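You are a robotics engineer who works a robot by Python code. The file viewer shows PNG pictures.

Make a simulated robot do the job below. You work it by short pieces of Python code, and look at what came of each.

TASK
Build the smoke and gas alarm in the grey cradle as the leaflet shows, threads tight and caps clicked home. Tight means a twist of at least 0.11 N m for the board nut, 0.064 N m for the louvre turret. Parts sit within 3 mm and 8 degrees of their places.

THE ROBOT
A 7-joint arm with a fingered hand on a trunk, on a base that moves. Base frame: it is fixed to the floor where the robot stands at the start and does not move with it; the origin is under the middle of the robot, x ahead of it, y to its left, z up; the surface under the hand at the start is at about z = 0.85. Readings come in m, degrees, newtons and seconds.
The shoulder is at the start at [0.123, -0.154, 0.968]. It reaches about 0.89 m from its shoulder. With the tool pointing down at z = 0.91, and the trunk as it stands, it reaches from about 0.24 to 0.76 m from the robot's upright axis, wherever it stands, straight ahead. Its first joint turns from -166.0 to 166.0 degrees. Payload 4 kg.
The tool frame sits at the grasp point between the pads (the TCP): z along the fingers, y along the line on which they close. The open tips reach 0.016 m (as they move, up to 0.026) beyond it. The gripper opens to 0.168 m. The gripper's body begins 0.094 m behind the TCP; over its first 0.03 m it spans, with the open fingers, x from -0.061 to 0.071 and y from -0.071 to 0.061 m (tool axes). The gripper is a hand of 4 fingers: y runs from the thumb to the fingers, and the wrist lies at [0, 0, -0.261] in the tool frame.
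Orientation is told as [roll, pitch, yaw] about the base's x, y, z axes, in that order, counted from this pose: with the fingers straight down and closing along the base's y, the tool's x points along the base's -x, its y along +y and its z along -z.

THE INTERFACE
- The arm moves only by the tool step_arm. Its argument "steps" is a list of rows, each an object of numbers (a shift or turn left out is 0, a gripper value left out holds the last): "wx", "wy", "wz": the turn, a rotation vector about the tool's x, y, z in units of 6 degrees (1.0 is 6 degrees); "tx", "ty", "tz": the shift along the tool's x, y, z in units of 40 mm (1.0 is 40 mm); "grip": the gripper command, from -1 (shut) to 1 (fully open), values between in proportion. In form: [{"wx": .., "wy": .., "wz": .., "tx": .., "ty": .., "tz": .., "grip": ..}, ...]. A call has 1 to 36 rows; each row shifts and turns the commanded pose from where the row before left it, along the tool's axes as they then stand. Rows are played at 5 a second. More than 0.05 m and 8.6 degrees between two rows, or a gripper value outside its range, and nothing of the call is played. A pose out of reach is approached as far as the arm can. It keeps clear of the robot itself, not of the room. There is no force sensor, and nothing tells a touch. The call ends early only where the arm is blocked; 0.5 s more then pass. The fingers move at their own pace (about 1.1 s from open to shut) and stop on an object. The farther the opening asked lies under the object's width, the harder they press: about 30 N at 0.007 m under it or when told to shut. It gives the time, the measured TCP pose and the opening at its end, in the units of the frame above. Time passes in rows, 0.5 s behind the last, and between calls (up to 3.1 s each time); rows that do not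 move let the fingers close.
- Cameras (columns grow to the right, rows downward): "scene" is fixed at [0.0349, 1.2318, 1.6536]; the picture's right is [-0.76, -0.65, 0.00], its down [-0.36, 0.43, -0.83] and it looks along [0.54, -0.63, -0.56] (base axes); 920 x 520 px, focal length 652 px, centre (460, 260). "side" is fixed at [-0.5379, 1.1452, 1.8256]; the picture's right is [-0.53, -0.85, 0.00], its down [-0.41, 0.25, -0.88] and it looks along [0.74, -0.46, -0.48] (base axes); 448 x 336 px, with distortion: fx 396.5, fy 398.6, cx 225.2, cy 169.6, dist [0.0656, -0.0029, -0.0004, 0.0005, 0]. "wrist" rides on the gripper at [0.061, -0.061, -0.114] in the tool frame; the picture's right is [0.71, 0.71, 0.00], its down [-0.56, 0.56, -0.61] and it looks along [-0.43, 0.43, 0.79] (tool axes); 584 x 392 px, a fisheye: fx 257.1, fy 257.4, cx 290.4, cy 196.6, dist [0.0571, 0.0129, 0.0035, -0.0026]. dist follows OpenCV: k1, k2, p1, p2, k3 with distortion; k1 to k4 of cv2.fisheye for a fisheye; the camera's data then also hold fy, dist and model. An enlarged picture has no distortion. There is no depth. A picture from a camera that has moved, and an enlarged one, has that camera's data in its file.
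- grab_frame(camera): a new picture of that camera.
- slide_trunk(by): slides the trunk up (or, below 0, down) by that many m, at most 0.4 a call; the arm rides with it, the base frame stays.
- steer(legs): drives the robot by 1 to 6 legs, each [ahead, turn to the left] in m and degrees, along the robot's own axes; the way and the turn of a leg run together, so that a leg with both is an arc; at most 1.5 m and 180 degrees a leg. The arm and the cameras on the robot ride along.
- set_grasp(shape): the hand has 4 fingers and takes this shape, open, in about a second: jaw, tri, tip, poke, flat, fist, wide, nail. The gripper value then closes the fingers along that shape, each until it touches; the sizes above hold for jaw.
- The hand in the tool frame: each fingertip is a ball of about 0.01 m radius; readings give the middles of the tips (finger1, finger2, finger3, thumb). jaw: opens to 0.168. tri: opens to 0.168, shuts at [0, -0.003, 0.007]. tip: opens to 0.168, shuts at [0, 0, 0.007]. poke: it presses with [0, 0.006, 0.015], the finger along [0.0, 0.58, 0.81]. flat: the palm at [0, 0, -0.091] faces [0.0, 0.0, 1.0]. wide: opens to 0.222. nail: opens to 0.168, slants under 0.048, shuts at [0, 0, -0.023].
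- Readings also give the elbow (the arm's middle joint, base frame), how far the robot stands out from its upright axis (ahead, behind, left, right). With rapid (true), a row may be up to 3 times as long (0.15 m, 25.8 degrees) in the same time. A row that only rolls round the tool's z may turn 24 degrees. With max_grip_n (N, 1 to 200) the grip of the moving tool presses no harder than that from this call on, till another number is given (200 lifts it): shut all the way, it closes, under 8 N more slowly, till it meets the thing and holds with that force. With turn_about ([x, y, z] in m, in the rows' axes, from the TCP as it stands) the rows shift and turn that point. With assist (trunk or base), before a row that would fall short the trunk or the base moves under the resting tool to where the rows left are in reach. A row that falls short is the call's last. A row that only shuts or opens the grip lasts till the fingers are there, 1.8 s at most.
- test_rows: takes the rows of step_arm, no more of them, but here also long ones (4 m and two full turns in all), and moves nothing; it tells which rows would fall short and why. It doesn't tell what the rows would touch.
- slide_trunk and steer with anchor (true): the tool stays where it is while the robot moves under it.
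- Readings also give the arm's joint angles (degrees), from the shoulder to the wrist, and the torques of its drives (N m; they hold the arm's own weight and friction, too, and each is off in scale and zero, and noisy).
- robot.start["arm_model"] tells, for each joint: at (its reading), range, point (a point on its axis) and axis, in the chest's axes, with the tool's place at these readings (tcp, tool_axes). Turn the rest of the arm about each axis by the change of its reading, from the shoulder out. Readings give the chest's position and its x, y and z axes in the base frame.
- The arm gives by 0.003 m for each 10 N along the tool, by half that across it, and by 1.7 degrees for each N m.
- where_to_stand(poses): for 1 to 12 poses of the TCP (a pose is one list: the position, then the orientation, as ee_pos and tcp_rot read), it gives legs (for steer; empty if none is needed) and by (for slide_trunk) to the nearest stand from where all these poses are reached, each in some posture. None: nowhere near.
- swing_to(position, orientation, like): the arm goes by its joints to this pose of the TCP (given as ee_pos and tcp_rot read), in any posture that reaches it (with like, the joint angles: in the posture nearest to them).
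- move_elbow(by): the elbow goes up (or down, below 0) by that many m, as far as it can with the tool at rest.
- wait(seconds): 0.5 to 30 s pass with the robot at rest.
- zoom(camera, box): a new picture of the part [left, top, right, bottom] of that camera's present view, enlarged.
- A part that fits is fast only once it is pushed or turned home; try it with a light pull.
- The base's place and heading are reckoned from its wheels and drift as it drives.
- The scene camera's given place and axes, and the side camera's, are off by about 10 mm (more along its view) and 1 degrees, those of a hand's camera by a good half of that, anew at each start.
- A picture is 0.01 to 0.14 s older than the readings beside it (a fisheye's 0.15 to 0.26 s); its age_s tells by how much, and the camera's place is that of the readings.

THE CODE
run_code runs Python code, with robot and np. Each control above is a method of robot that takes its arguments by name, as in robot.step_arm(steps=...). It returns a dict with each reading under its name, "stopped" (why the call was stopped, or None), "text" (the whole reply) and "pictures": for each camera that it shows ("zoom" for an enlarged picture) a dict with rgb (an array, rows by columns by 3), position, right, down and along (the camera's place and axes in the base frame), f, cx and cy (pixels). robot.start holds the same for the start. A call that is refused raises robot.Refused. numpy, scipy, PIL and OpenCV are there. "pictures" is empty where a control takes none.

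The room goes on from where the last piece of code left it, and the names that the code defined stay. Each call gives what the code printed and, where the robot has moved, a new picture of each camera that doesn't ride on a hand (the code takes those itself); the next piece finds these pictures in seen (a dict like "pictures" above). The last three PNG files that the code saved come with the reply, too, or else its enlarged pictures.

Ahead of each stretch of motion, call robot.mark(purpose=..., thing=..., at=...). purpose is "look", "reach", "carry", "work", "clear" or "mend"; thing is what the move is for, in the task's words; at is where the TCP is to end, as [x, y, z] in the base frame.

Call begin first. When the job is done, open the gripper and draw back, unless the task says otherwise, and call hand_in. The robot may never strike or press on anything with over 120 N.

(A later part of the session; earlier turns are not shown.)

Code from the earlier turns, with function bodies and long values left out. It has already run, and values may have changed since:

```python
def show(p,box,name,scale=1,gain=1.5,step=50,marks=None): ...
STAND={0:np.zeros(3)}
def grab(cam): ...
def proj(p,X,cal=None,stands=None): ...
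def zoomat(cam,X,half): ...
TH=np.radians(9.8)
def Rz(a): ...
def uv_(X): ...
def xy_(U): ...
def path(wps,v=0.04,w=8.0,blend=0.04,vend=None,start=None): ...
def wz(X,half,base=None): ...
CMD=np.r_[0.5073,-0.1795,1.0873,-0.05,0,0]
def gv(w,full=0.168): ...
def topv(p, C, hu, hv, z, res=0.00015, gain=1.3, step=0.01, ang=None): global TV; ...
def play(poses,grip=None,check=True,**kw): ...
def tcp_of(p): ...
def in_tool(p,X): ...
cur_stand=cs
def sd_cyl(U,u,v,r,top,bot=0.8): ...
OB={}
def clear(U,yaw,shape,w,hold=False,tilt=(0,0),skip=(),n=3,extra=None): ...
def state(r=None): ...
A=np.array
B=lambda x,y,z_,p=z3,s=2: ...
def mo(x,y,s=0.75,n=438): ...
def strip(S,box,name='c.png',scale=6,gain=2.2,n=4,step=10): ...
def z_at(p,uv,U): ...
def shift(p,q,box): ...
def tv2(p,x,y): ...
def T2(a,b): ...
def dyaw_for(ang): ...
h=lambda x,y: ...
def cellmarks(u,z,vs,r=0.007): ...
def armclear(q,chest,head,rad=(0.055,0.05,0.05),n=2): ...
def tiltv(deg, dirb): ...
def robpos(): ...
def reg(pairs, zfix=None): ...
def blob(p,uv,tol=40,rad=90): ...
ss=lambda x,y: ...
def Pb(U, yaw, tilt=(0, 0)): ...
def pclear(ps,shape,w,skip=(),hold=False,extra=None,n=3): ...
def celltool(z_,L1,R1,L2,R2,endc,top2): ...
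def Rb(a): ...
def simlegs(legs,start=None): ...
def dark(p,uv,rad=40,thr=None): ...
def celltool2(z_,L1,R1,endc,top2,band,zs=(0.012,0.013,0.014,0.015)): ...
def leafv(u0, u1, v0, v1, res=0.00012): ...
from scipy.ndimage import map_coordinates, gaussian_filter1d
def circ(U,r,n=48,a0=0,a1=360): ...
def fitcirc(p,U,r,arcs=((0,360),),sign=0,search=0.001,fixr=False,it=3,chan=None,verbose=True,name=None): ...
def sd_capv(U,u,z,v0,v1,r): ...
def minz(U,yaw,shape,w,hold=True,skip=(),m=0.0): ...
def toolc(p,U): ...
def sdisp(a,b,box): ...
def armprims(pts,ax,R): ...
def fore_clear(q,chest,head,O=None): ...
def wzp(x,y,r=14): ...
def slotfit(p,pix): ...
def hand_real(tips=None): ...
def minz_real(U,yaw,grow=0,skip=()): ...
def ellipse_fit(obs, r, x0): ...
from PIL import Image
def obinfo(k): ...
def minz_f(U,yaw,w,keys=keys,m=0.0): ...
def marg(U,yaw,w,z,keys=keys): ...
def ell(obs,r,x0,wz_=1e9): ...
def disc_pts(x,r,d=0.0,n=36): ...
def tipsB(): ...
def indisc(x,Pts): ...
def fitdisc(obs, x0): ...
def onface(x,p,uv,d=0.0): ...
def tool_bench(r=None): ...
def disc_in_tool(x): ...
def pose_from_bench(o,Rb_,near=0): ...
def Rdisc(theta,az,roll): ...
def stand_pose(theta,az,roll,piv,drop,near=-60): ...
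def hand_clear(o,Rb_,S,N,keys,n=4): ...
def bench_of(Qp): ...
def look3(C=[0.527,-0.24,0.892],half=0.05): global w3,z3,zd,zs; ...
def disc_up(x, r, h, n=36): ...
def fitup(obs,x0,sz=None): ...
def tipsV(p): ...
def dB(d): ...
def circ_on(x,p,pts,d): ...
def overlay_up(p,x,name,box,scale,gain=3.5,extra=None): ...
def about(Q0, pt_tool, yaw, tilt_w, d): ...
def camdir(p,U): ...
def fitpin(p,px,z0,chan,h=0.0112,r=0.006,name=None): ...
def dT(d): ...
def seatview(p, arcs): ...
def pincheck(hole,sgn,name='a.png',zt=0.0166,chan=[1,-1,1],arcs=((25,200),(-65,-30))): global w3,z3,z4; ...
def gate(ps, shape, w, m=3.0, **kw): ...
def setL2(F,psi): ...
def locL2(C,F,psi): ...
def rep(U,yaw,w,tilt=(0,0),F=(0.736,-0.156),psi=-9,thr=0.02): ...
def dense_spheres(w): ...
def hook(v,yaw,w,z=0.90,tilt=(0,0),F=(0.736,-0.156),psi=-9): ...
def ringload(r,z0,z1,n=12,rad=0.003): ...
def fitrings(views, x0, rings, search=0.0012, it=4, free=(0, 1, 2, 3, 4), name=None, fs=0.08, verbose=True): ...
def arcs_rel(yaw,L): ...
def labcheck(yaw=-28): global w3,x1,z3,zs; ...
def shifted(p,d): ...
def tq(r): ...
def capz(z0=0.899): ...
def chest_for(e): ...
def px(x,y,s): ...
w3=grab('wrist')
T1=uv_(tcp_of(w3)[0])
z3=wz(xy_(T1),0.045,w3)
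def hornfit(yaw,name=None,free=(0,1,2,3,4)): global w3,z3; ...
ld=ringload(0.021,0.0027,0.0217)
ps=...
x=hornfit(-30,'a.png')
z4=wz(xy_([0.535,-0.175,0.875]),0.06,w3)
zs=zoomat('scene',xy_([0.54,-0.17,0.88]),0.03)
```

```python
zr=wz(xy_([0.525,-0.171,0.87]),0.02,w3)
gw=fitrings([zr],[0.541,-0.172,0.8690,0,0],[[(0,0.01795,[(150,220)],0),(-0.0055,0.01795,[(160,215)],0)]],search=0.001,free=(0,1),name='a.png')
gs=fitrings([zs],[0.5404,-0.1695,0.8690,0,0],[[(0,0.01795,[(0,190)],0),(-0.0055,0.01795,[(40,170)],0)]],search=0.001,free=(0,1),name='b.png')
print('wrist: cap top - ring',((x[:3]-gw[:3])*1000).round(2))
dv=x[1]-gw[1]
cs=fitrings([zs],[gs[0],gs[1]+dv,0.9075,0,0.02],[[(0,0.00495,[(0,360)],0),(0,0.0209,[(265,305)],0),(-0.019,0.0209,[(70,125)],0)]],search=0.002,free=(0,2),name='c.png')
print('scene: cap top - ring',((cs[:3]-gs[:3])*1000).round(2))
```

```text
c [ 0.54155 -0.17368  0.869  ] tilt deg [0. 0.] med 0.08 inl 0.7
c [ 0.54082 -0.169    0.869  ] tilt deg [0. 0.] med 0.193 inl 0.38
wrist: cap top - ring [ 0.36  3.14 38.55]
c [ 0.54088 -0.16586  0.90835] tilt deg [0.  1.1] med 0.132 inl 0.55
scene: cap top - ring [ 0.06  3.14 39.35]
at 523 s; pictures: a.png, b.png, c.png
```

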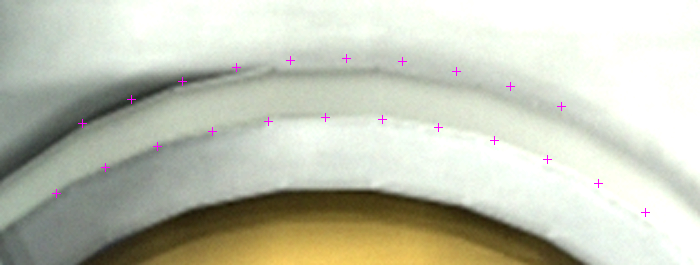

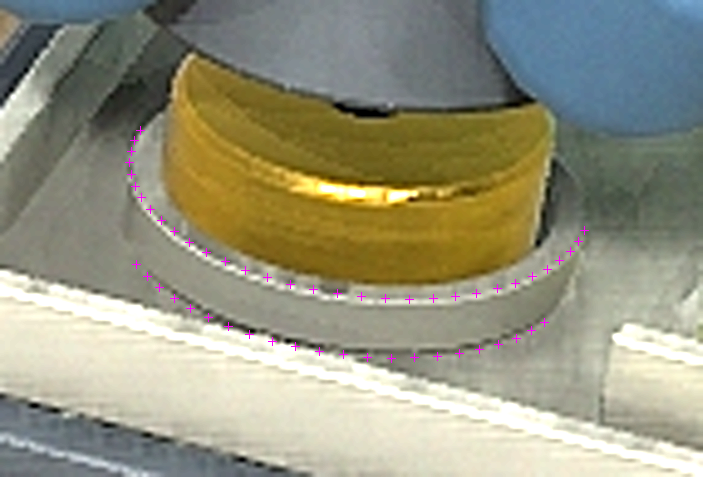

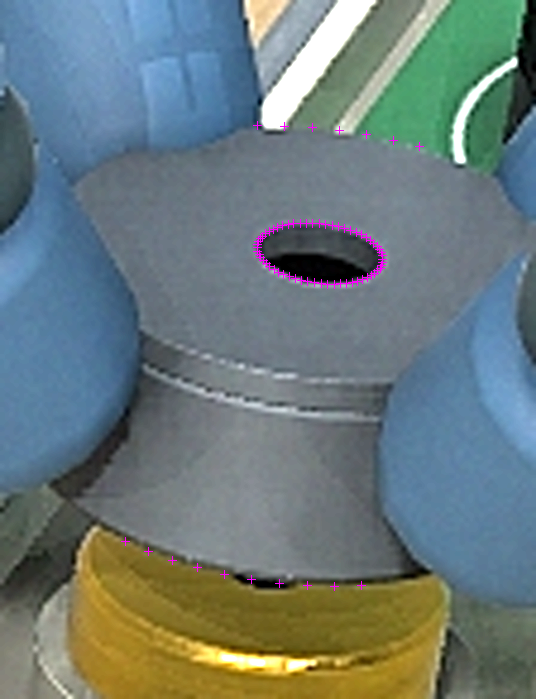

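```python
zd_=wz(xy_([0.5045,-0.225,0.89]),0.016,w3)
rd,rr_=fitcirc(zd_,[0.5055,-0.2255,0.890],0.006,sign=-1,search=0.002,chan=(0,1,0))
pz,_=fitcirc(zr,[0.5415,-0.1735,0.869],0.0145,arcs=((145,215),),sign=-1,search=0.002,chan=(1,0,-1),fixr=True)
zw5=wz(xy_([0.50,-0.135,0.8747]),0.03,w3); zw6=wz(xy_([0.562,-0.14,0.8747]),0.016,w3)
Image.fromarray(np.hstack([topv(zw5,[0.495,-0.137],0.02,0.012,0.8747,res=0.00005,step=0.002),topv(zw6,[0.556,-0.139],0.02,0.012,0.8747,res=0.00005,step=0.002)])).save('a.png')
print(CMD,bench_of(CMD)[0],CMD[3]+np.degrees(STAND[cur_stand][2]))
```

```text
c [ 0.50603 -0.22539  0.89   ] D mm 11.82 med res 0.005 inl 1.0
c [ 0.54056 -0.17377  0.869  ] D mm 29.0 med res 0.042 inl 0.79
[  0.55150229  -0.08636777   0.91       -31.7975752    0.
   0.        ] [ 0.5404 -0.1695  0.91  ] -30.0
at 523 s; pictures: a.png
```

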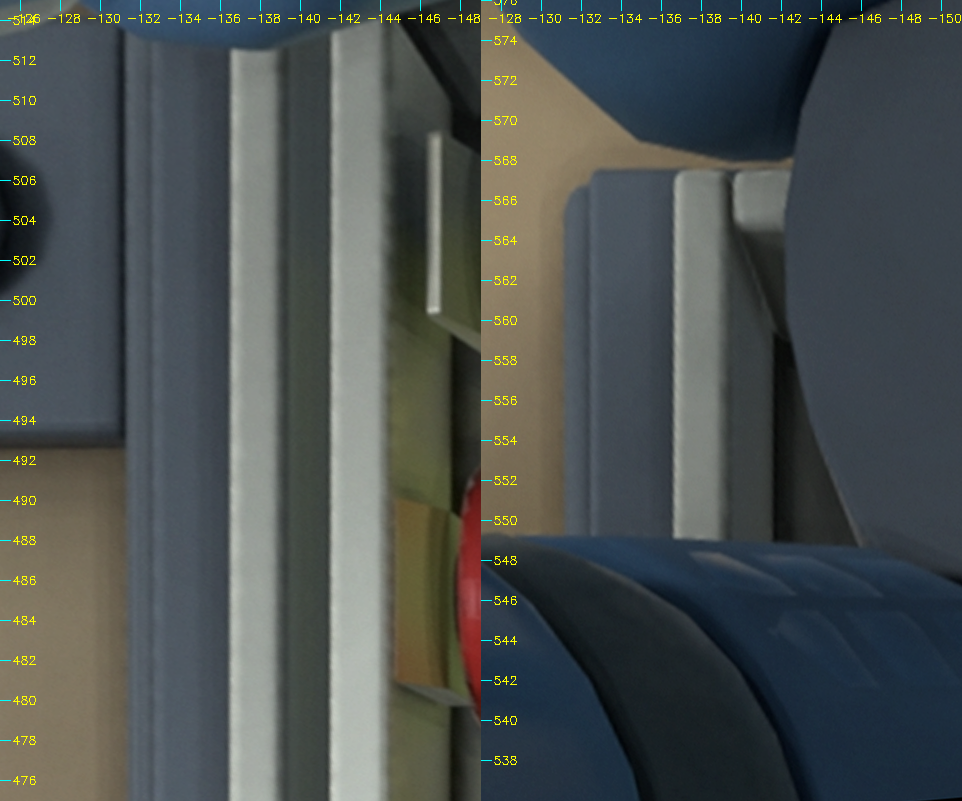

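```python
Q0=CMD.copy()
r=play([Q0+dB([0,-0.0018,-0.002]),Q0+dB([0,-0.0031,-0.007]),Q0+dB([0,-0.0031,-0.013]),Q0+dB([0,-0.0031,-0.016]),Q0+dB([0,-0.0031,-0.016])]); tA=A(r['joint torques'])
def horncheck(zc):
    global zs,x,cs
    x=hornfit(-30)
    zd_=wz(xy_([0.5045,-0.225,0.89]),0.016,w3); rd,rr_=fitcirc(zd_,[0.5055,-0.2255,0.890],0.006,sign=-1,search=0.0025,chan=(0,1,0))
    zw5=wz(xy_([0.50,-0.135,0.8747]),0.03,w3)
    vs=np.linspace(-0.132,-0.140,161); X=A([[u,v,0.8747] for u in np.linspace(0.478,0.492,15) for v in vs])@Rz(TH).T; q=proj(zw5,X); I=map_coordinates(zw5['rgb'].astype(float).mean(2),[q[:,1],q[:,0]],order=1).reshape(15,-1).mean(0)
    vl=vs[gaussian_filter1d(I,2,order=1).argmax()]; print('left edge',round(vl,5),'span',round((vl-rd[1])*1000,2))
    vr=vl+(rd[1]-vl)*(37.3/88.8); dv=x[1]-vr; print('dv top',round(dv*1000,2))
    zs=zoomat('scene',xy_([0.54,-0.17,0.88]),0.03)
    cs=fitrings([zs],[gs[0],gs[1]+dv,zc,0,0.0],[[(0,0.00495,[(0,360)],0)]],search=0.002,free=(0,2),verbose=False)
    print('scene: cap top - ring',((cs[:3]-gs[:3])*1000).round(2))
    show(zs,[340,150,590,350],'c.png',scale=5,gain=2.4)
    z4=wz(xy_([0.535,-0.175,0.875]),0.05,w3); show(z4,[0,0,2000,2000],'b.png',scale=1.7,gain=1.6)
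horncheck(0.8925)
```

```text
t 524.3 stopped None ee [0.5536, -0.0902, 0.8931] [-0.3, -0.1, -32.0] w 0.0377 
 q [5.4, -57.9, 52.9, 60.1, 0.8, 67.0, -91.0] tau [-0.22, 0.25, -17.46, -6.21, -0.01, 0.06, -0.02] chest [0.1196, 0.4104, 1.1044]
 meas-cmd mm [ 1.7 -0.8 -0.9] deg [-0.2  -0.31  0.07]
c [ 0.54055 -0.17315  0.89246] tilt deg [0.3 0.6] med 0.03 inl 0.99
in tool [0.12 0.3  2.6 ] TCP [ 0.5405 -0.1734  0.8951]
c [ 0.50574 -0.22482  0.89   ] D mm 11.91 med res 0.003 inl 0.74
left edge -0.1396 span 85.22
dv top 2.25
scene: cap top - ring [-1.28  2.25 24.25]
at 524 s; pictures: scene, side, c.png, b.png
```

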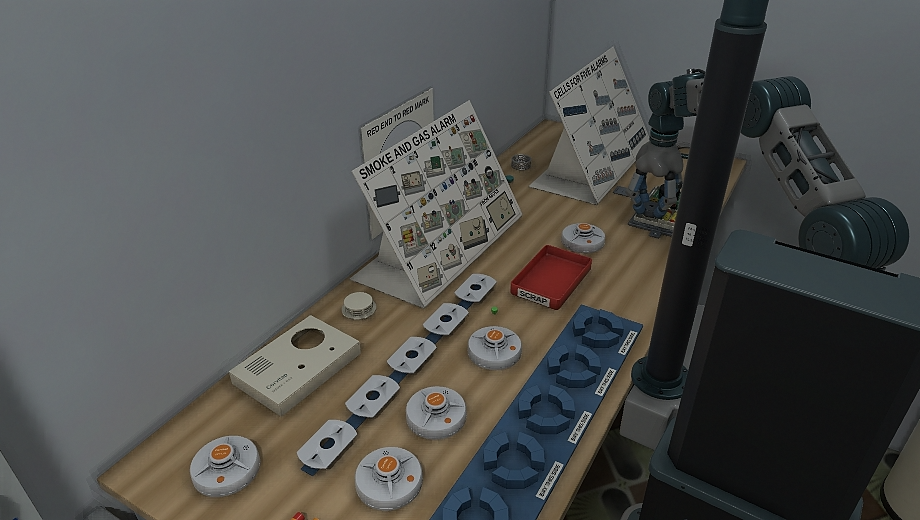

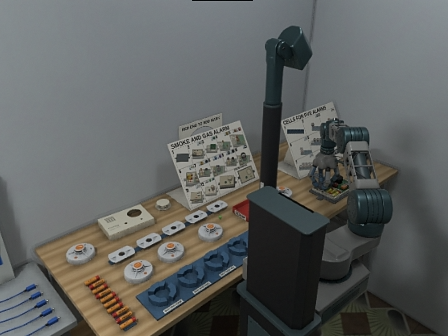

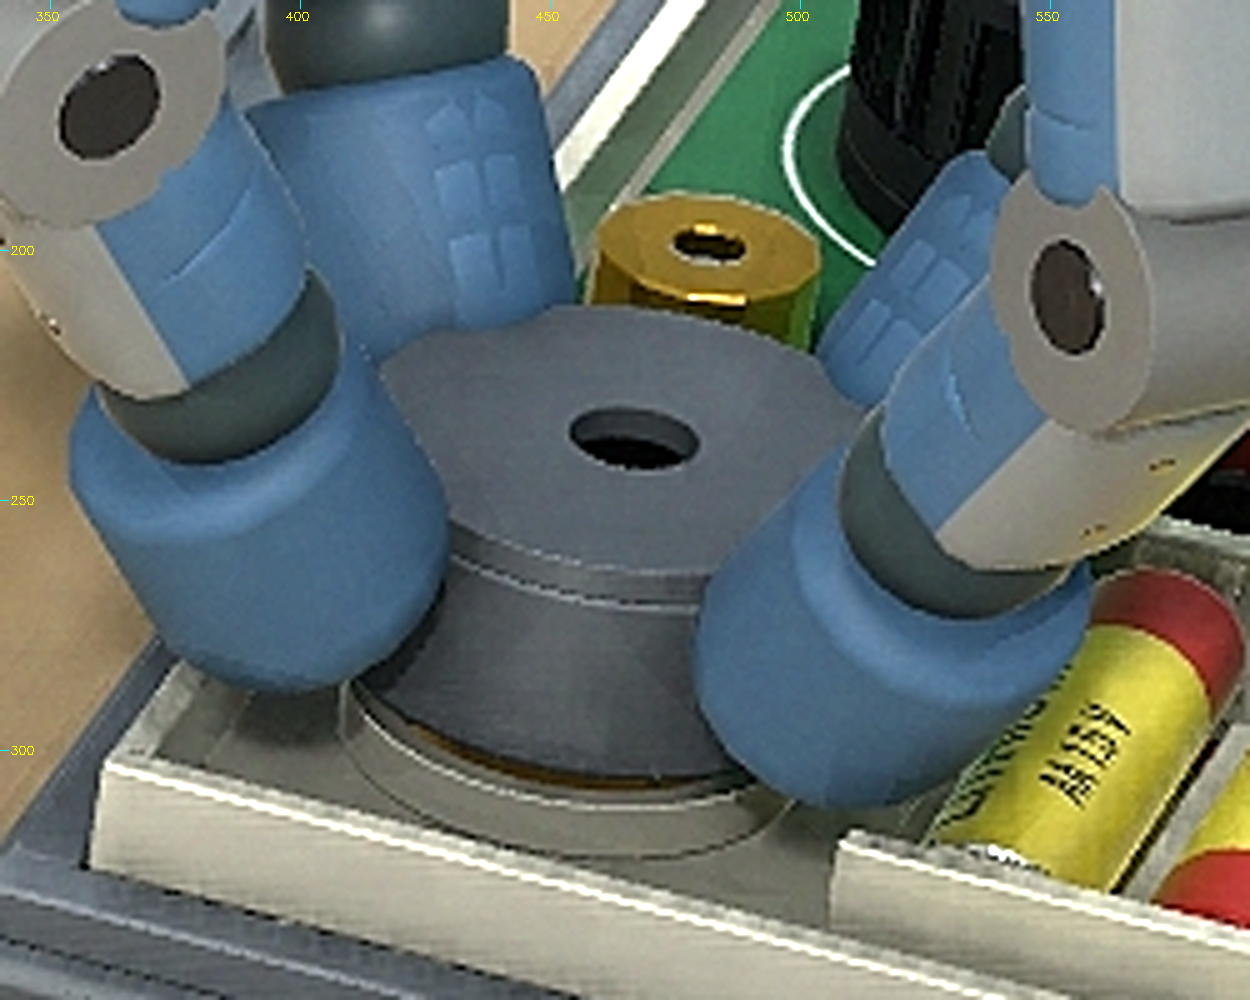

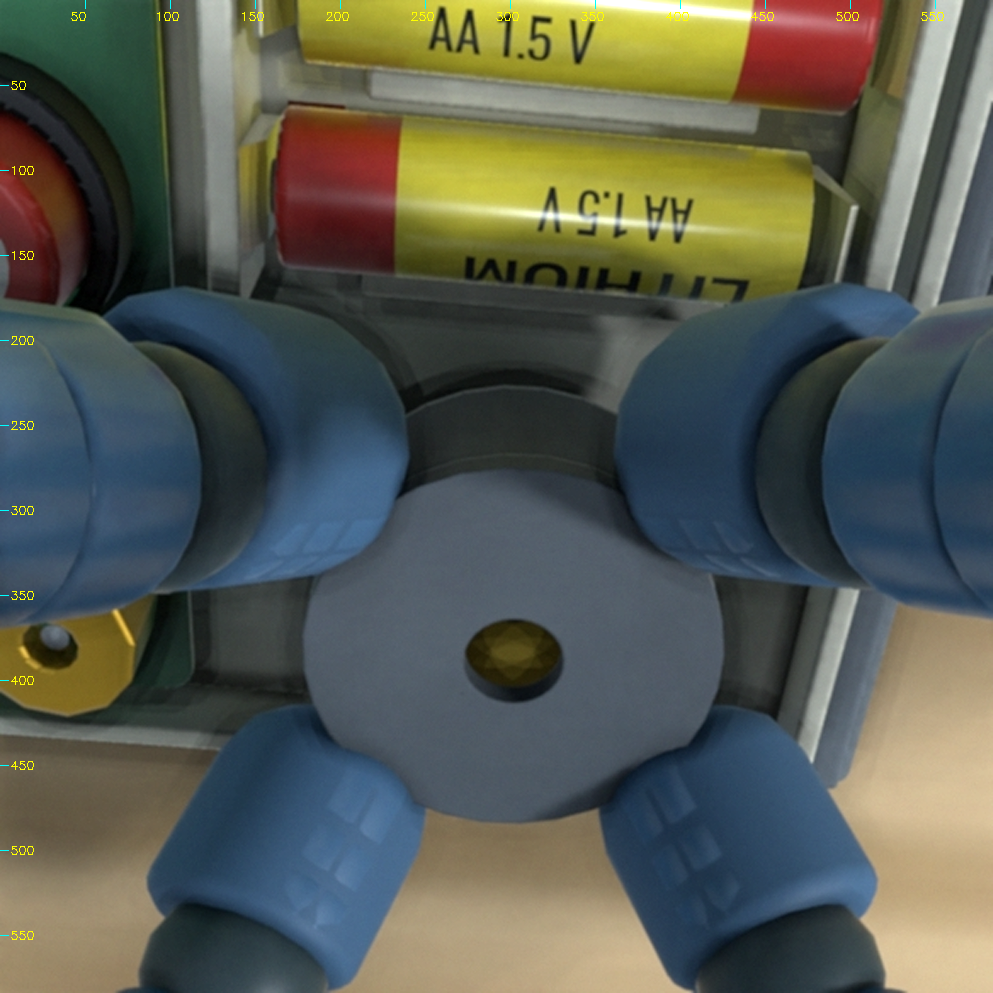

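```python
zw5=wz(xy_([0.50,-0.135,0.8747]),0.03,w3); zw6=wz(xy_([0.562,-0.14,0.8747]),0.016,w3)
Image.fromarray(np.hstack([topv(zw5,[0.485,-0.137],0.015,0.012,0.8747,res=0.00005,step=0.002),topv(zw6,[0.552,-0.139],0.015,0.012,0.8747,res=0.00005,step=0.002)])).save('a.png')
gs2=fitrings([zs],[0.5408,-0.169,0.8690,0,0],[[(0,0.01795,[(30,150)],0),(-0.0047,0.01795,[(40,150)],0)]],search=0.0007,free=(0,1),name='b.png')
for dv in (0,0.0005):
    cs=fitrings([zs],[gs2[0],gs2[1]+dv,0.892,0,0.0],[[(0,0.00495,[(0,360)],0)]],search=0.002,free=(0,2),verbose=False); print('scene: cap top - ring',((cs[:3]-gs2[:3])*1000).round(2))
    cb=fitrings([zs],[gs2[0],gs2[1]+dv,0.892,0,0.0],[[(-0.019,0.0209,[(45,125)],0)]],search=0.001,free=(0,2),verbose=False); print('scene: by bottom rim',((cb[:3]-gs2[:3])*1000).round(2))
for y in (-38,-34,-30,-26):
  print(y,clear([0.5404,-0.1695,0.8895],y,'jaw',0.036,skip=('piezoS','pring','floor'),n=4))
```

```text
c [ 0.54083 -0.16882  0.869  ] tilt deg [0. 0.] med 0.079 inl 0.76
scene: cap top - ring [-0.84  0.   23.1 ]
scene: by bottom rim [-0.61  0.   23.53]
scene: cap top - ring [-0.95  0.5  23.38]
scene: by bottom rim [ 0.3   0.5  22.28]
-38 [(-1.1, 'bayL', 'f18'), (-1.1, 'wallF', 'f29'), (-0.4, 'bayR', 'th8'), (2.1, 'C1', 'th8')]
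-34 [(-1.0, 'bayL', 'f18'), (-0.9, 'wallF', 'f39'), (-0.8, 'bayR', 'th8'), (2.6, 'C1', 'f18')]
-30 [(-1.4, 'wallF', 'f39'), (-0.7, 'bayR', 'th8'), (-0.3, 'bayL', 'f18'), (1.5, 'C1', 'f18')]
-26 [(-1.8, 'wallF', 'f39'), (0.1, 'bayR', 'th8'), (0.5, 'C1', 'f18'), (0.9, 'bayL', 'f18')]
at 524 s; pictures: a.png, b.png
```

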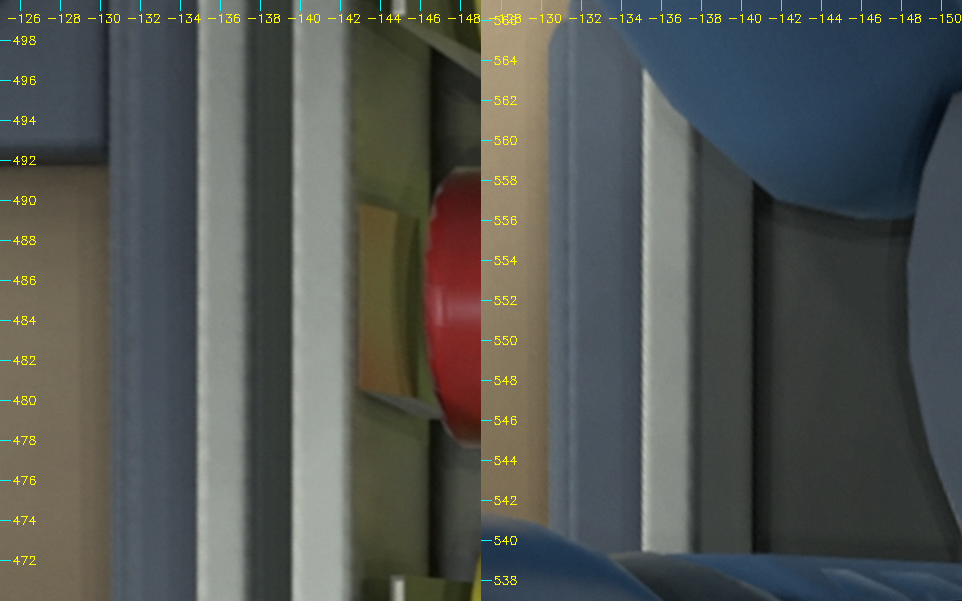

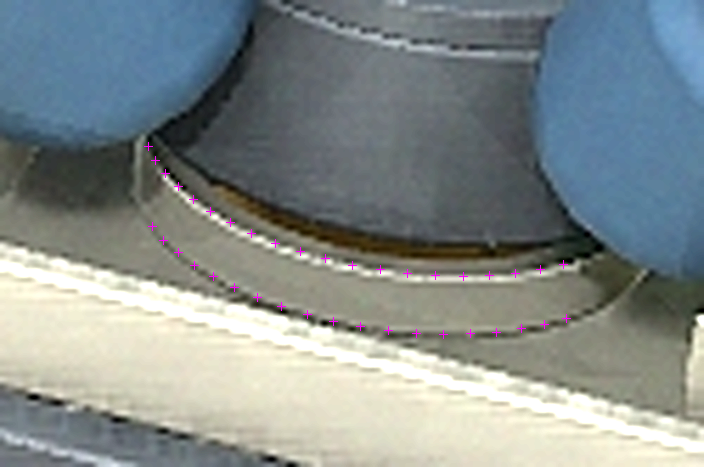

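```python
Q1=CMD+dB([0.0007,0.00045,0])
r=play([Q1+dB([0,0,-0.0015]),Q1+dB([0,0,-0.0035]),Q1+dB([0,0,-0.0053]),Q1+dB([0,0,-0.0053])]); print(A(r['joint torques'])-tA); state()
def horncheck(zc):
    global zs,x,cs
    x=hornfit(-30)
    zw6=wz(xy_([0.55,-0.137,0.8747]),0.016,w3)
    vs=np.linspace(-0.1325,-0.1375,101); X=A([[u,v,0.8747] for u in np.linspace(0.546,0.556,15) for v in vs])@Rz(TH).T; q=proj(zw6,X); I=map_coordinates(zw6['rgb'].astype(float).mean(2),[q[:,1],q[:,0]],order=1).reshape(15,-1).mean(0)
    vl=vs[gaussian_filter1d(I,2,order=1).argmax()]; dv=x[1]-(vl-0.0378); print('left edge',round(vl,5),'dv top',round(dv*1000,2))
    zs=zoomat('scene',xy_([0.54,-0.17,0.88]),0.03)
    cs=fitrings([zs],[gs2[0],gs2[1]+dv,zc,0,0.0],[[(0,0.00495,[(0,360)],0)]],search=0.002,free=(0,2),verbose=False)
    print('scene: cap top - ring',((cs[:3]-gs2[:3])*1000).round(2))
    show(zs,[340,150,590,350],'c.png',scale=5,gain=2.4)
    z4=wz(xy_([0.535,-0.175,0.875]),0.05,w3); show(z4,[0,0,2000,2000],'b.png',scale=1.7,gain=1.6)
horncheck(0.887)
```

```text
t 525.2 stopped None ee [0.5524, -0.0896, 0.8899] [-0.3, -0.2, -32.0] w 0.0377 
 q [5.4, -58.0, 53.4, 60.3, 0.8, 66.3, -90.9] tau [-0.29, 0.23, -16.31, -5.74, -0.12, 0.11, 0.0] chest [0.1195, 0.4105, 1.1044]
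 meas-cmd mm [-0.2 -0.7  1.2] deg [-0.2  -0.36 -0.01]
[-0.07 -0.02  1.15  0.47 -0.11  0.05  0.02]
tips [[27.7, 0.6, 6.1], [1.2, 27.7, 5.4], [-27.5, -0.3, 6.3], [0.0, -26.9, 5.3]]
c [ 0.54246 -0.1724   0.88639] tilt deg [0.3 0.7] med 0.032 inl 0.98
in tool [0.11 0.29 2.57] TCP [ 0.5424 -0.1727  0.889 ]
left edge -0.13535 dv top 0.75
scene: cap top - ring [-0.63  0.75 18.85]
at 525 s; pictures: scene, side, c.png, b.png
```

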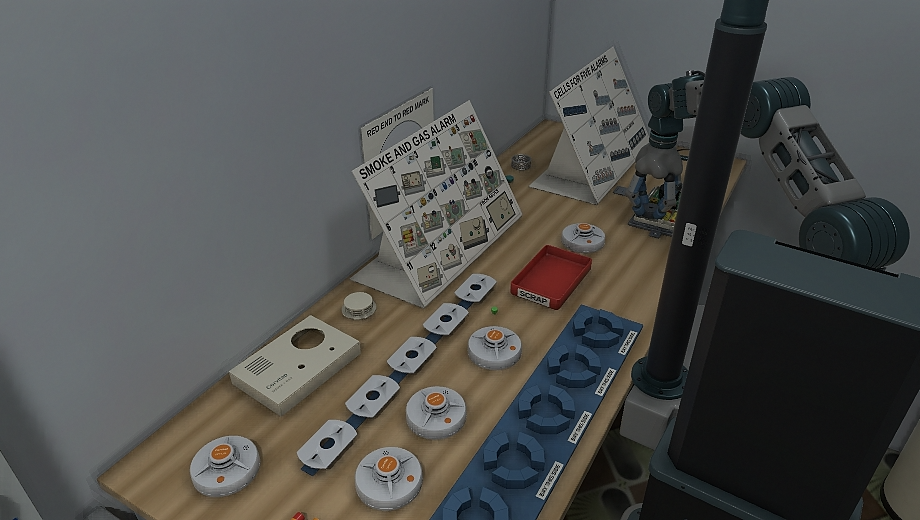

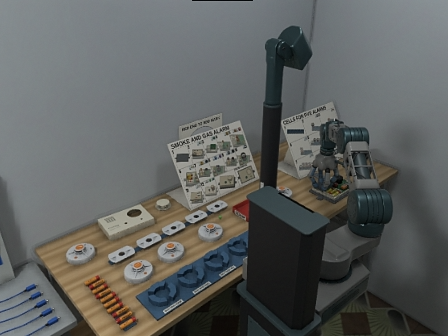

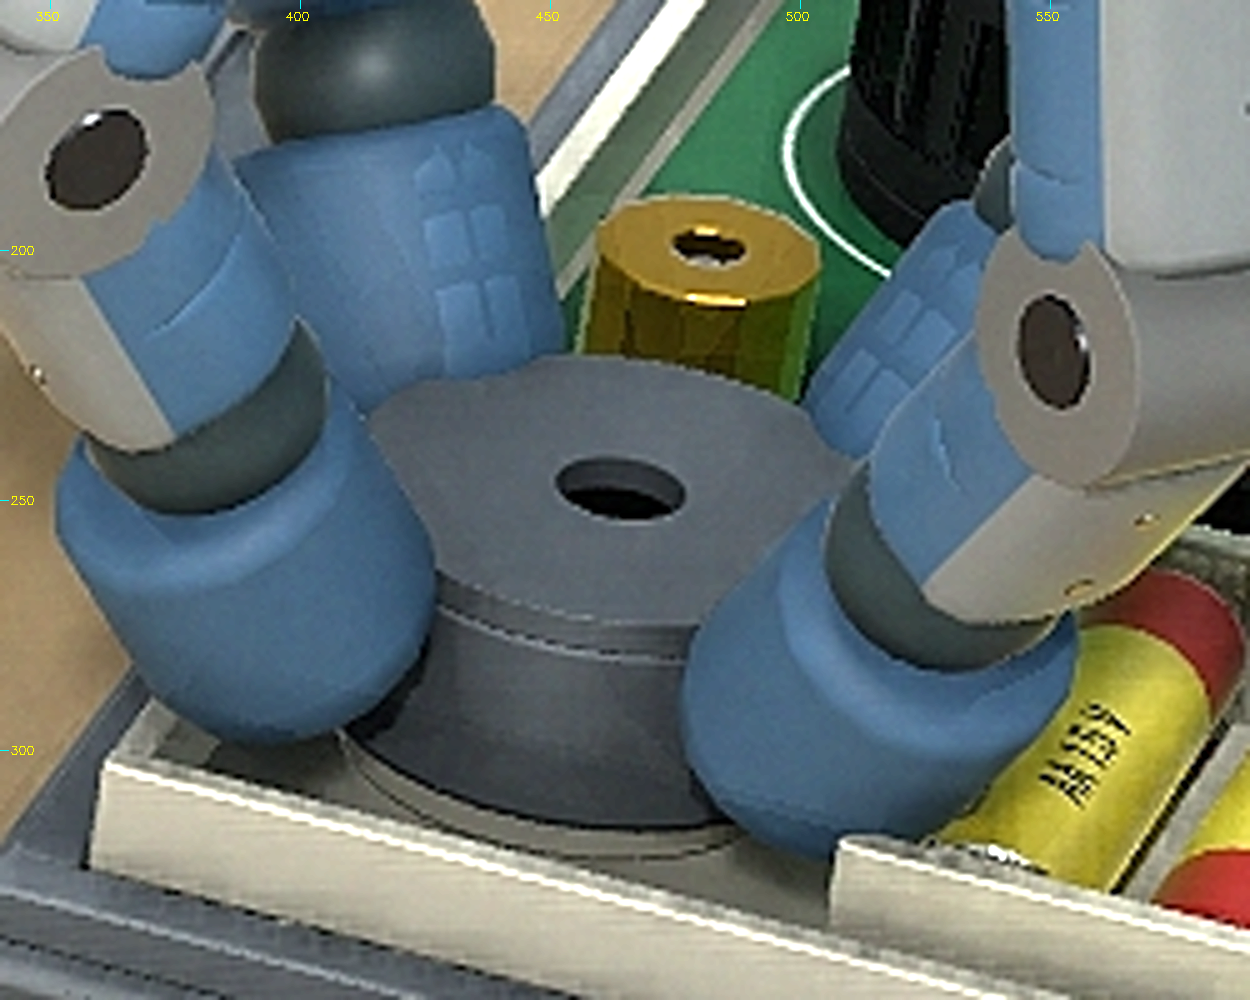

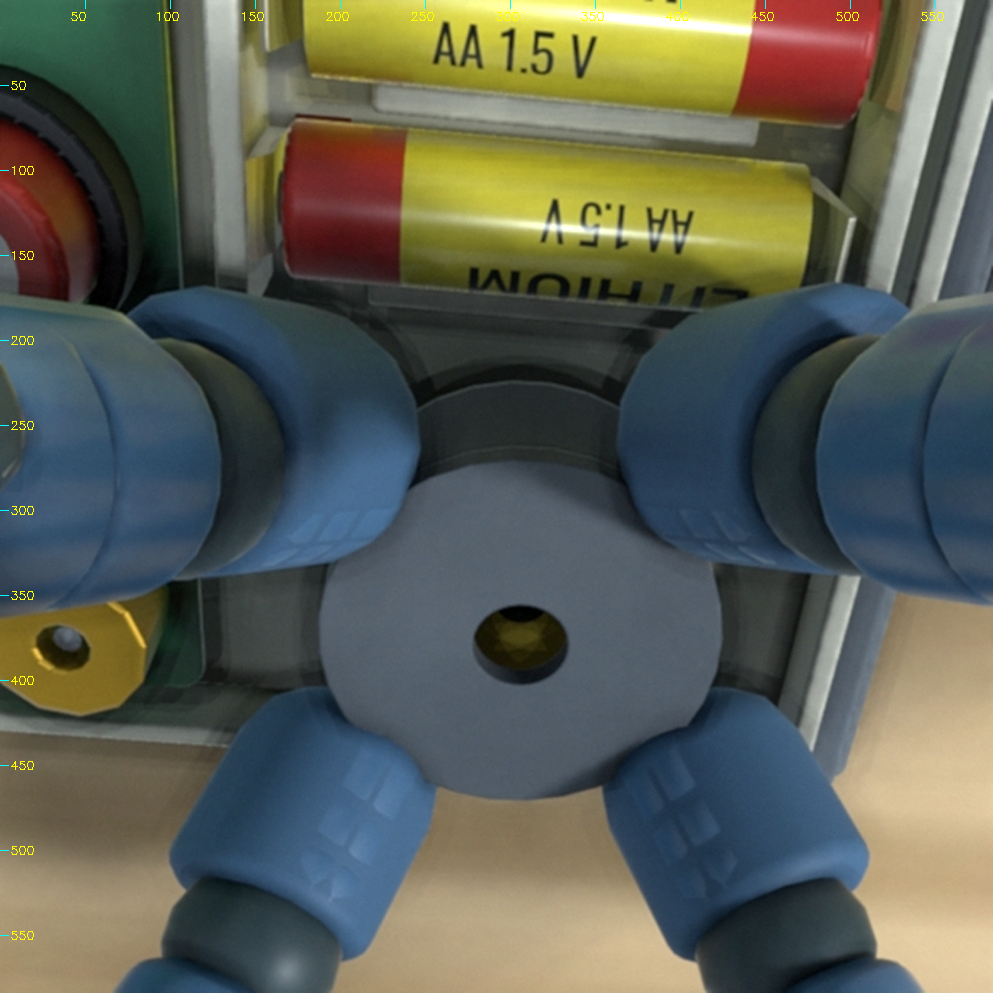

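```python
Q2=CMD+dB([0.0004,-0.0002,0.0011])
r=play([Q2,Q2,Q2,Q2,Q2+dB([0,0,0.001])],grip=[-1,-1,gv(0.046),gv(0.046),gv(0.046)]); print(A(r['joint torques'])-tA); state()
zs=zoomat('scene',xy_([0.54,-0.17,0.88]),0.03); show(zs,[340,150,590,350],'c.png',scale=5,gain=2.4)
w3=grab('wrist'); z4=wz(xy_([0.535,-0.175,0.875]),0.05,w3); show(z4,[0,0,2000,2000],'b.png',scale=1.7,gain=1.6)
cs=fitrings([zs],[gs2[0],gs2[1],0.885,0,0.0],[[(0,0.00495,[(0,360)],0)]],search=0.003,free=(0,2)); print('scene: cap top - ring',((cs[:3]-gs2[:3])*1000).round(2))
```

```text
t 527.0 stopped None ee [0.5538, -0.0895, 0.8906] [-0.3, -0.1, -32.0] w 0.0461 
 q [5.2, -57.8, 53.2, 60.2, 0.8, 66.6, -91.0] tau [0.09, -0.06, -17.59, -6.05, 0.02, 0.03, -0.01] chest [0.1196, 0.4103, 1.1044]
 meas-cmd mm [ 0.8 -0.5 -0.2] deg [-0.2  -0.31  0.07]
[ 0.31 -0.31 -0.13  0.16  0.03 -0.03  0.01]
tips [[33.0, 0.4, 6.2], [0.2, 32.4, 6.6], [-31.4, 0.2, 6.2], [0.2, -32.4, 6.8]]
c [ 0.5411  -0.16882  0.88392] tilt deg [0. 0.] med 0.059 inl 0.93
scene: cap top - ring [ 0.27  0.   14.92]
at 527 s; pictures: scene, side, c.png, b.png
```

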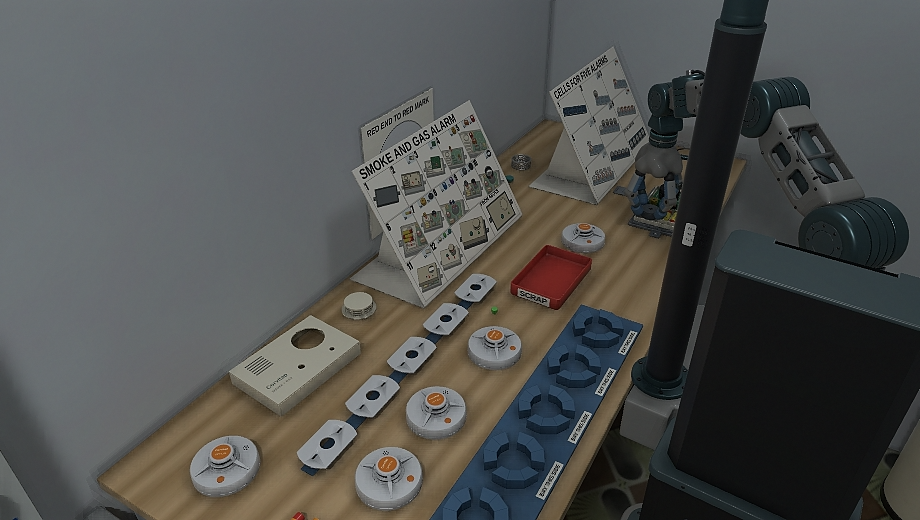

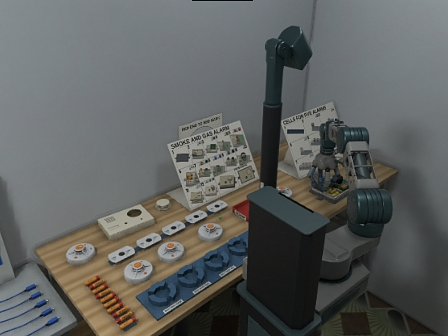

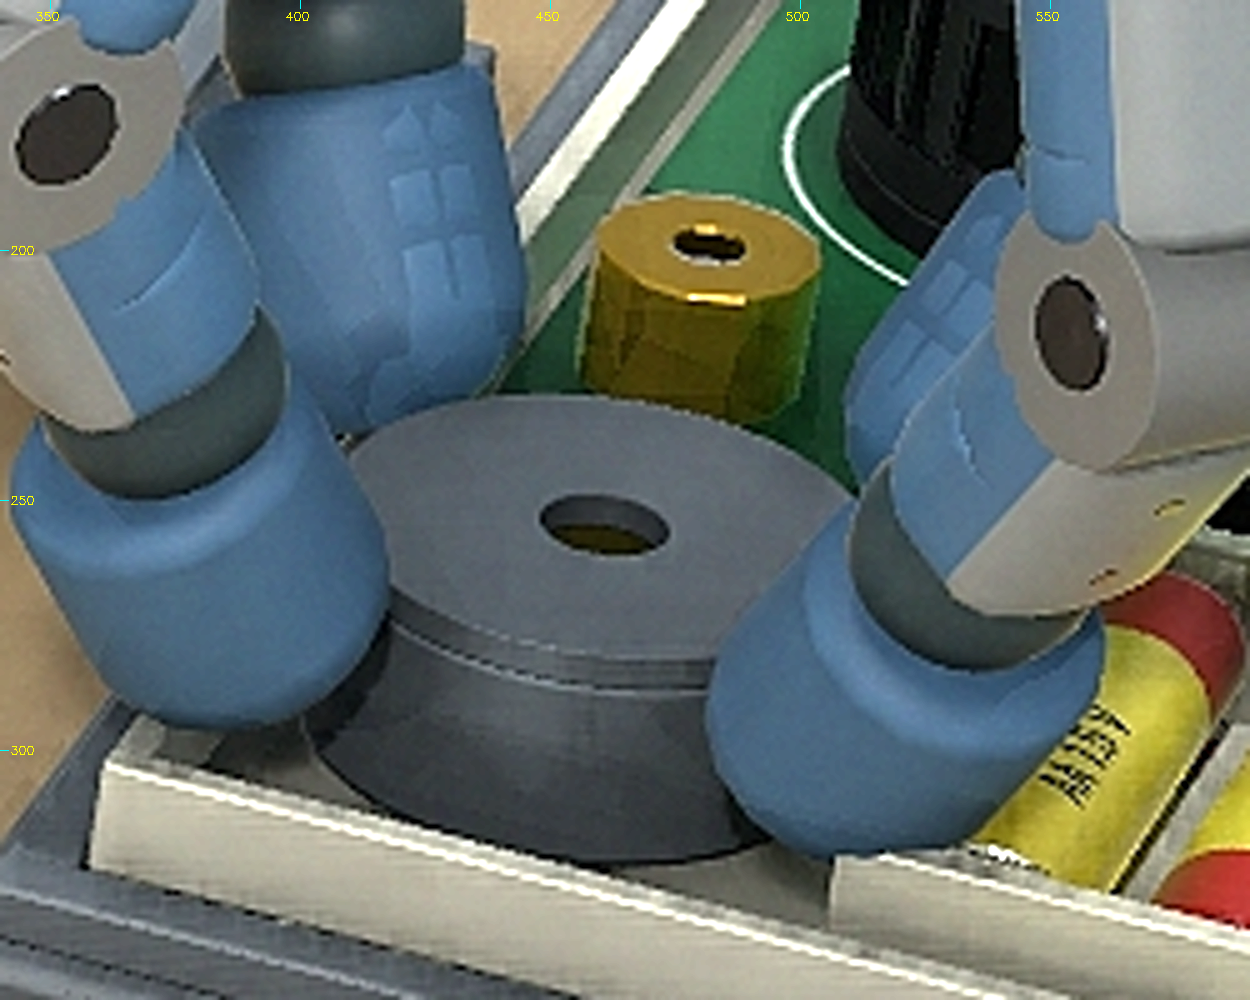

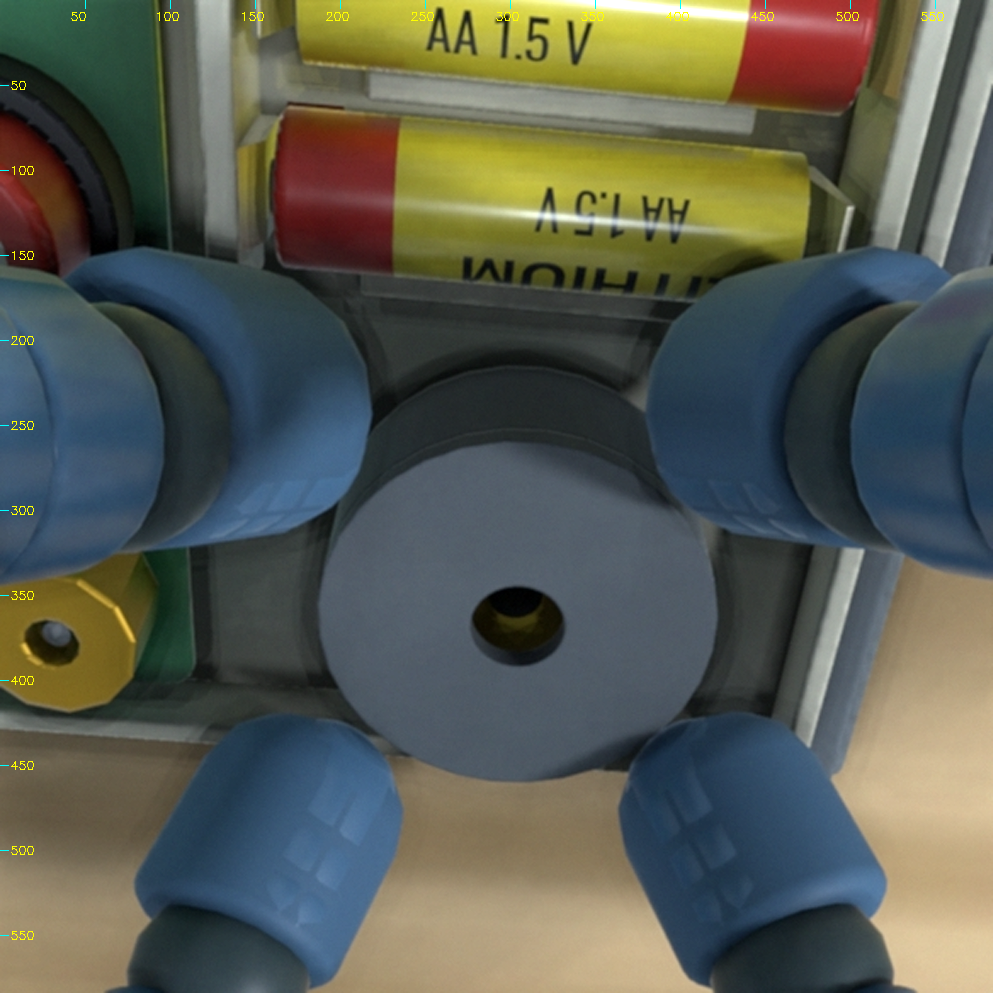

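```python
robot.mark(purpose='work',thing='horn cap',at=xy_([0.5404,-0.1695,0.8986]).tolist())
Q3=CMD.copy(); Q3[2]=0
Z=lambda z: Q3+A([0,0,z,0,0,0])
r=play([Z(0.897),Z(0.904),Z(0.906),Z(0.906),Z(0.906),Z(0.902)],grip=[gv(0.046),gv(0.046),-1,-1,-1,-1],max_grip_n=15); state(); tA=A(r['joint torques'])
def hz():
    zs=zoomat('scene',xy_([0.54,-0.17,0.88]),0.03)
    c=fitrings([zs],[gs2[0]+0.0002,gs2[1],0.8835,0,0.0],[[(0,0.0209,[(20,75)],0)]],search=0.002,free=(2,),verbose=False); print('   top',((c[2]-gs2[2])*1000).round(2)); return zs
zs0=hz()
r=play([Z(0.899),Z(0.8965),Z(0.8945),Z(0.893),Z(0.893)]); print(A(r['joint torques'])-tA); state()
zs=hz(); Image.fromarray(np.hstack([show(p,[380,200,540,340],None,scale=4.5,gain=2.6) for p in (zs0,zs)])).save('c.png')
```

```text
t 528.7 stopped None ee [0.5532, -0.0892, 0.9024] [-0.3, -0.1, -32.0] w 0.0113 
 q [4.9, -57.5, 52.0, 60.2, 0.9, 67.9, -91.0] tau [0.71, -0.12, -17.26, -5.87, 0.01, -0.03, 0.0] chest [0.1195, 0.4104, 1.1044]
 meas-cmd mm [ 0.2 -0.2  0.4] deg [-0.2  -0.31  0.07]
tips [[17.4, -0.6, 7.0], [-0.7, 15.0, 7.1], [-18.5, -0.5, 6.4], [0.4, -14.0, 6.6]]
   top 15.06
t 530.1 stopped None ee [0.5539, -0.0882, 0.9002] [-0.3, -0.3, -32.0] w 0.0001 
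 q [4.9, -57.4, 52.3, 60.2, 0.6, 67.3, -90.9] tau [0.24, 0.41, -10.68, -2.71, 0.0, -0.29, 0.03] chest [0.1199, 0.4107, 1.1051]
 meas-cmd mm [0.9 0.8 7.2] deg [-0.2  -0.41 -0.1 ]
[-0.47  0.53  6.58  3.16 -0.01 -0.26  0.03]
tips [[12.7, 0.2, 6.5], [-0.4, 7.6, 7.6], [-12.1, 0.2, 7.2], [-0.4, -7.6, 6.9]]
   top 14.11
at 530 s; pictures: scene, side, c.png
```

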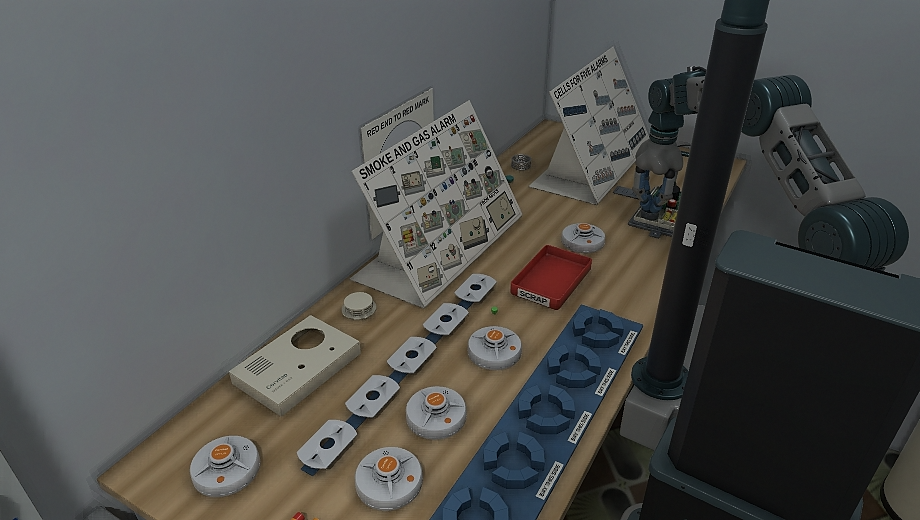

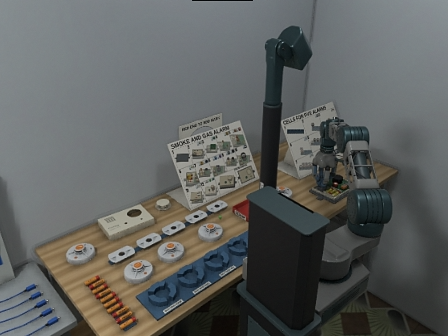

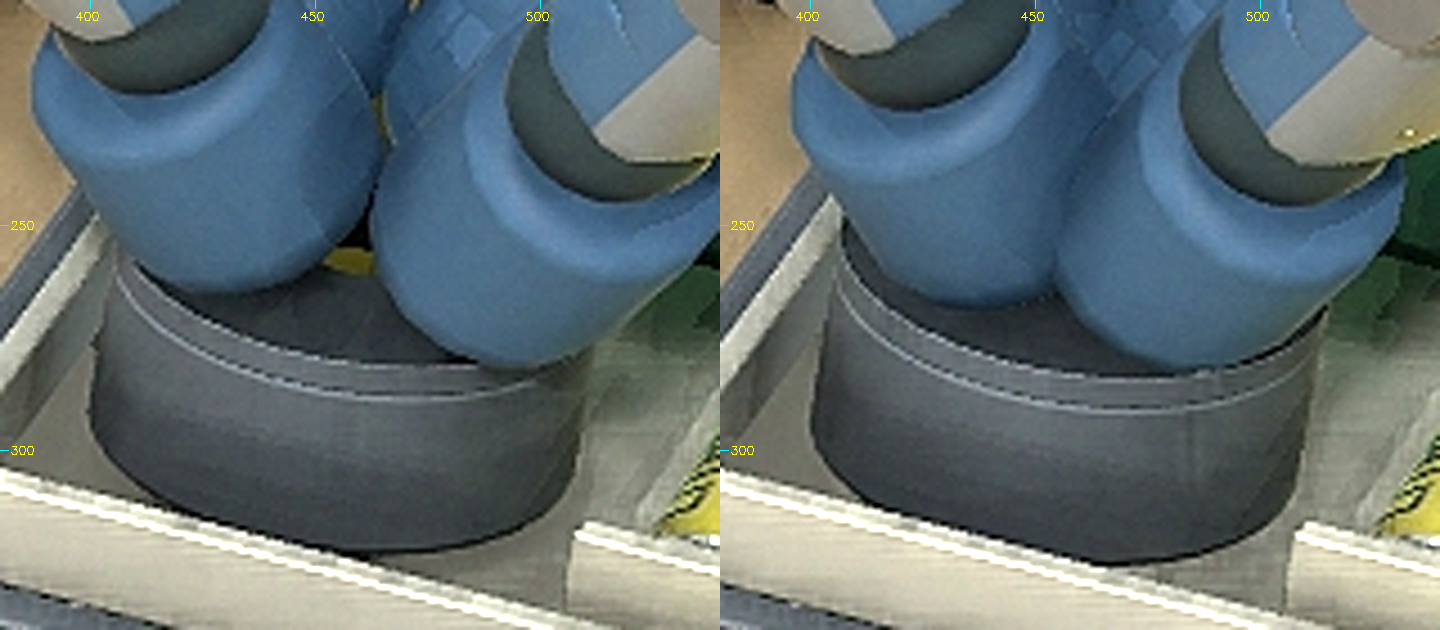

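```python
robot.mark(purpose='clear',thing='horn cap',at=xy_([0.545,-0.18,0.96]).tolist())
r=play([Z(0.901),Z(0.913),Z(0.932),Z(0.95),Z(0.96)],grip=[-1,gv(0.02),gv(0.05),gv(0.066),gv(0.066)],max_grip_n=200)
zs=hz(); show(zs,[340,150,590,350],'c.png',scale=4.5,gain=2.4)
w3=grab('wrist'); z4=wz(xy_([0.52,-0.2,0.875]),0.09,w3); show(z4,[0,0,2000,2000],'b.png',scale=1.9,gain=1.5)
OB['hornS']=lambda U: sd_cyl(U,0.5402,-0.1698,0.021,0.8832)
zm=zoomat('scene',xy_([0.937,-0.285,0.865]),0.035)
mb,rb=fitcirc(zm,[0.937,-0.285,0.8515],0.027,arcs=((55,165),),sign=0,search=0.004)
show(zm,[370,190,550,340],'a.png',scale=7,gain=1.8,marks=proj(zm,circ(mb,rb)))
```

```text
t 531.6 stopped None ee [0.5553, -0.0887, 0.9608] [-0.3, 0.0, -32.1] w 0.0657 
 q [2.2, -54.4, 46.6, 57.8, 1.3, 75.5, -91.8] tau [-0.16, 0.16, -16.53, -6.41, 0.09, 0.07, -0.05] chest [0.12, 0.4097, 1.1044]
 meas-cmd mm [2.3 0.3 0.8] deg [-0.3  -0.25  0.16]
   top 13.78
c [ 0.93829 -0.28721  0.8515 ] D mm 51.9 med res 0.458 inl 0.38
at 532 s; pictures: scene, side, c.png, b.png, a.png
```

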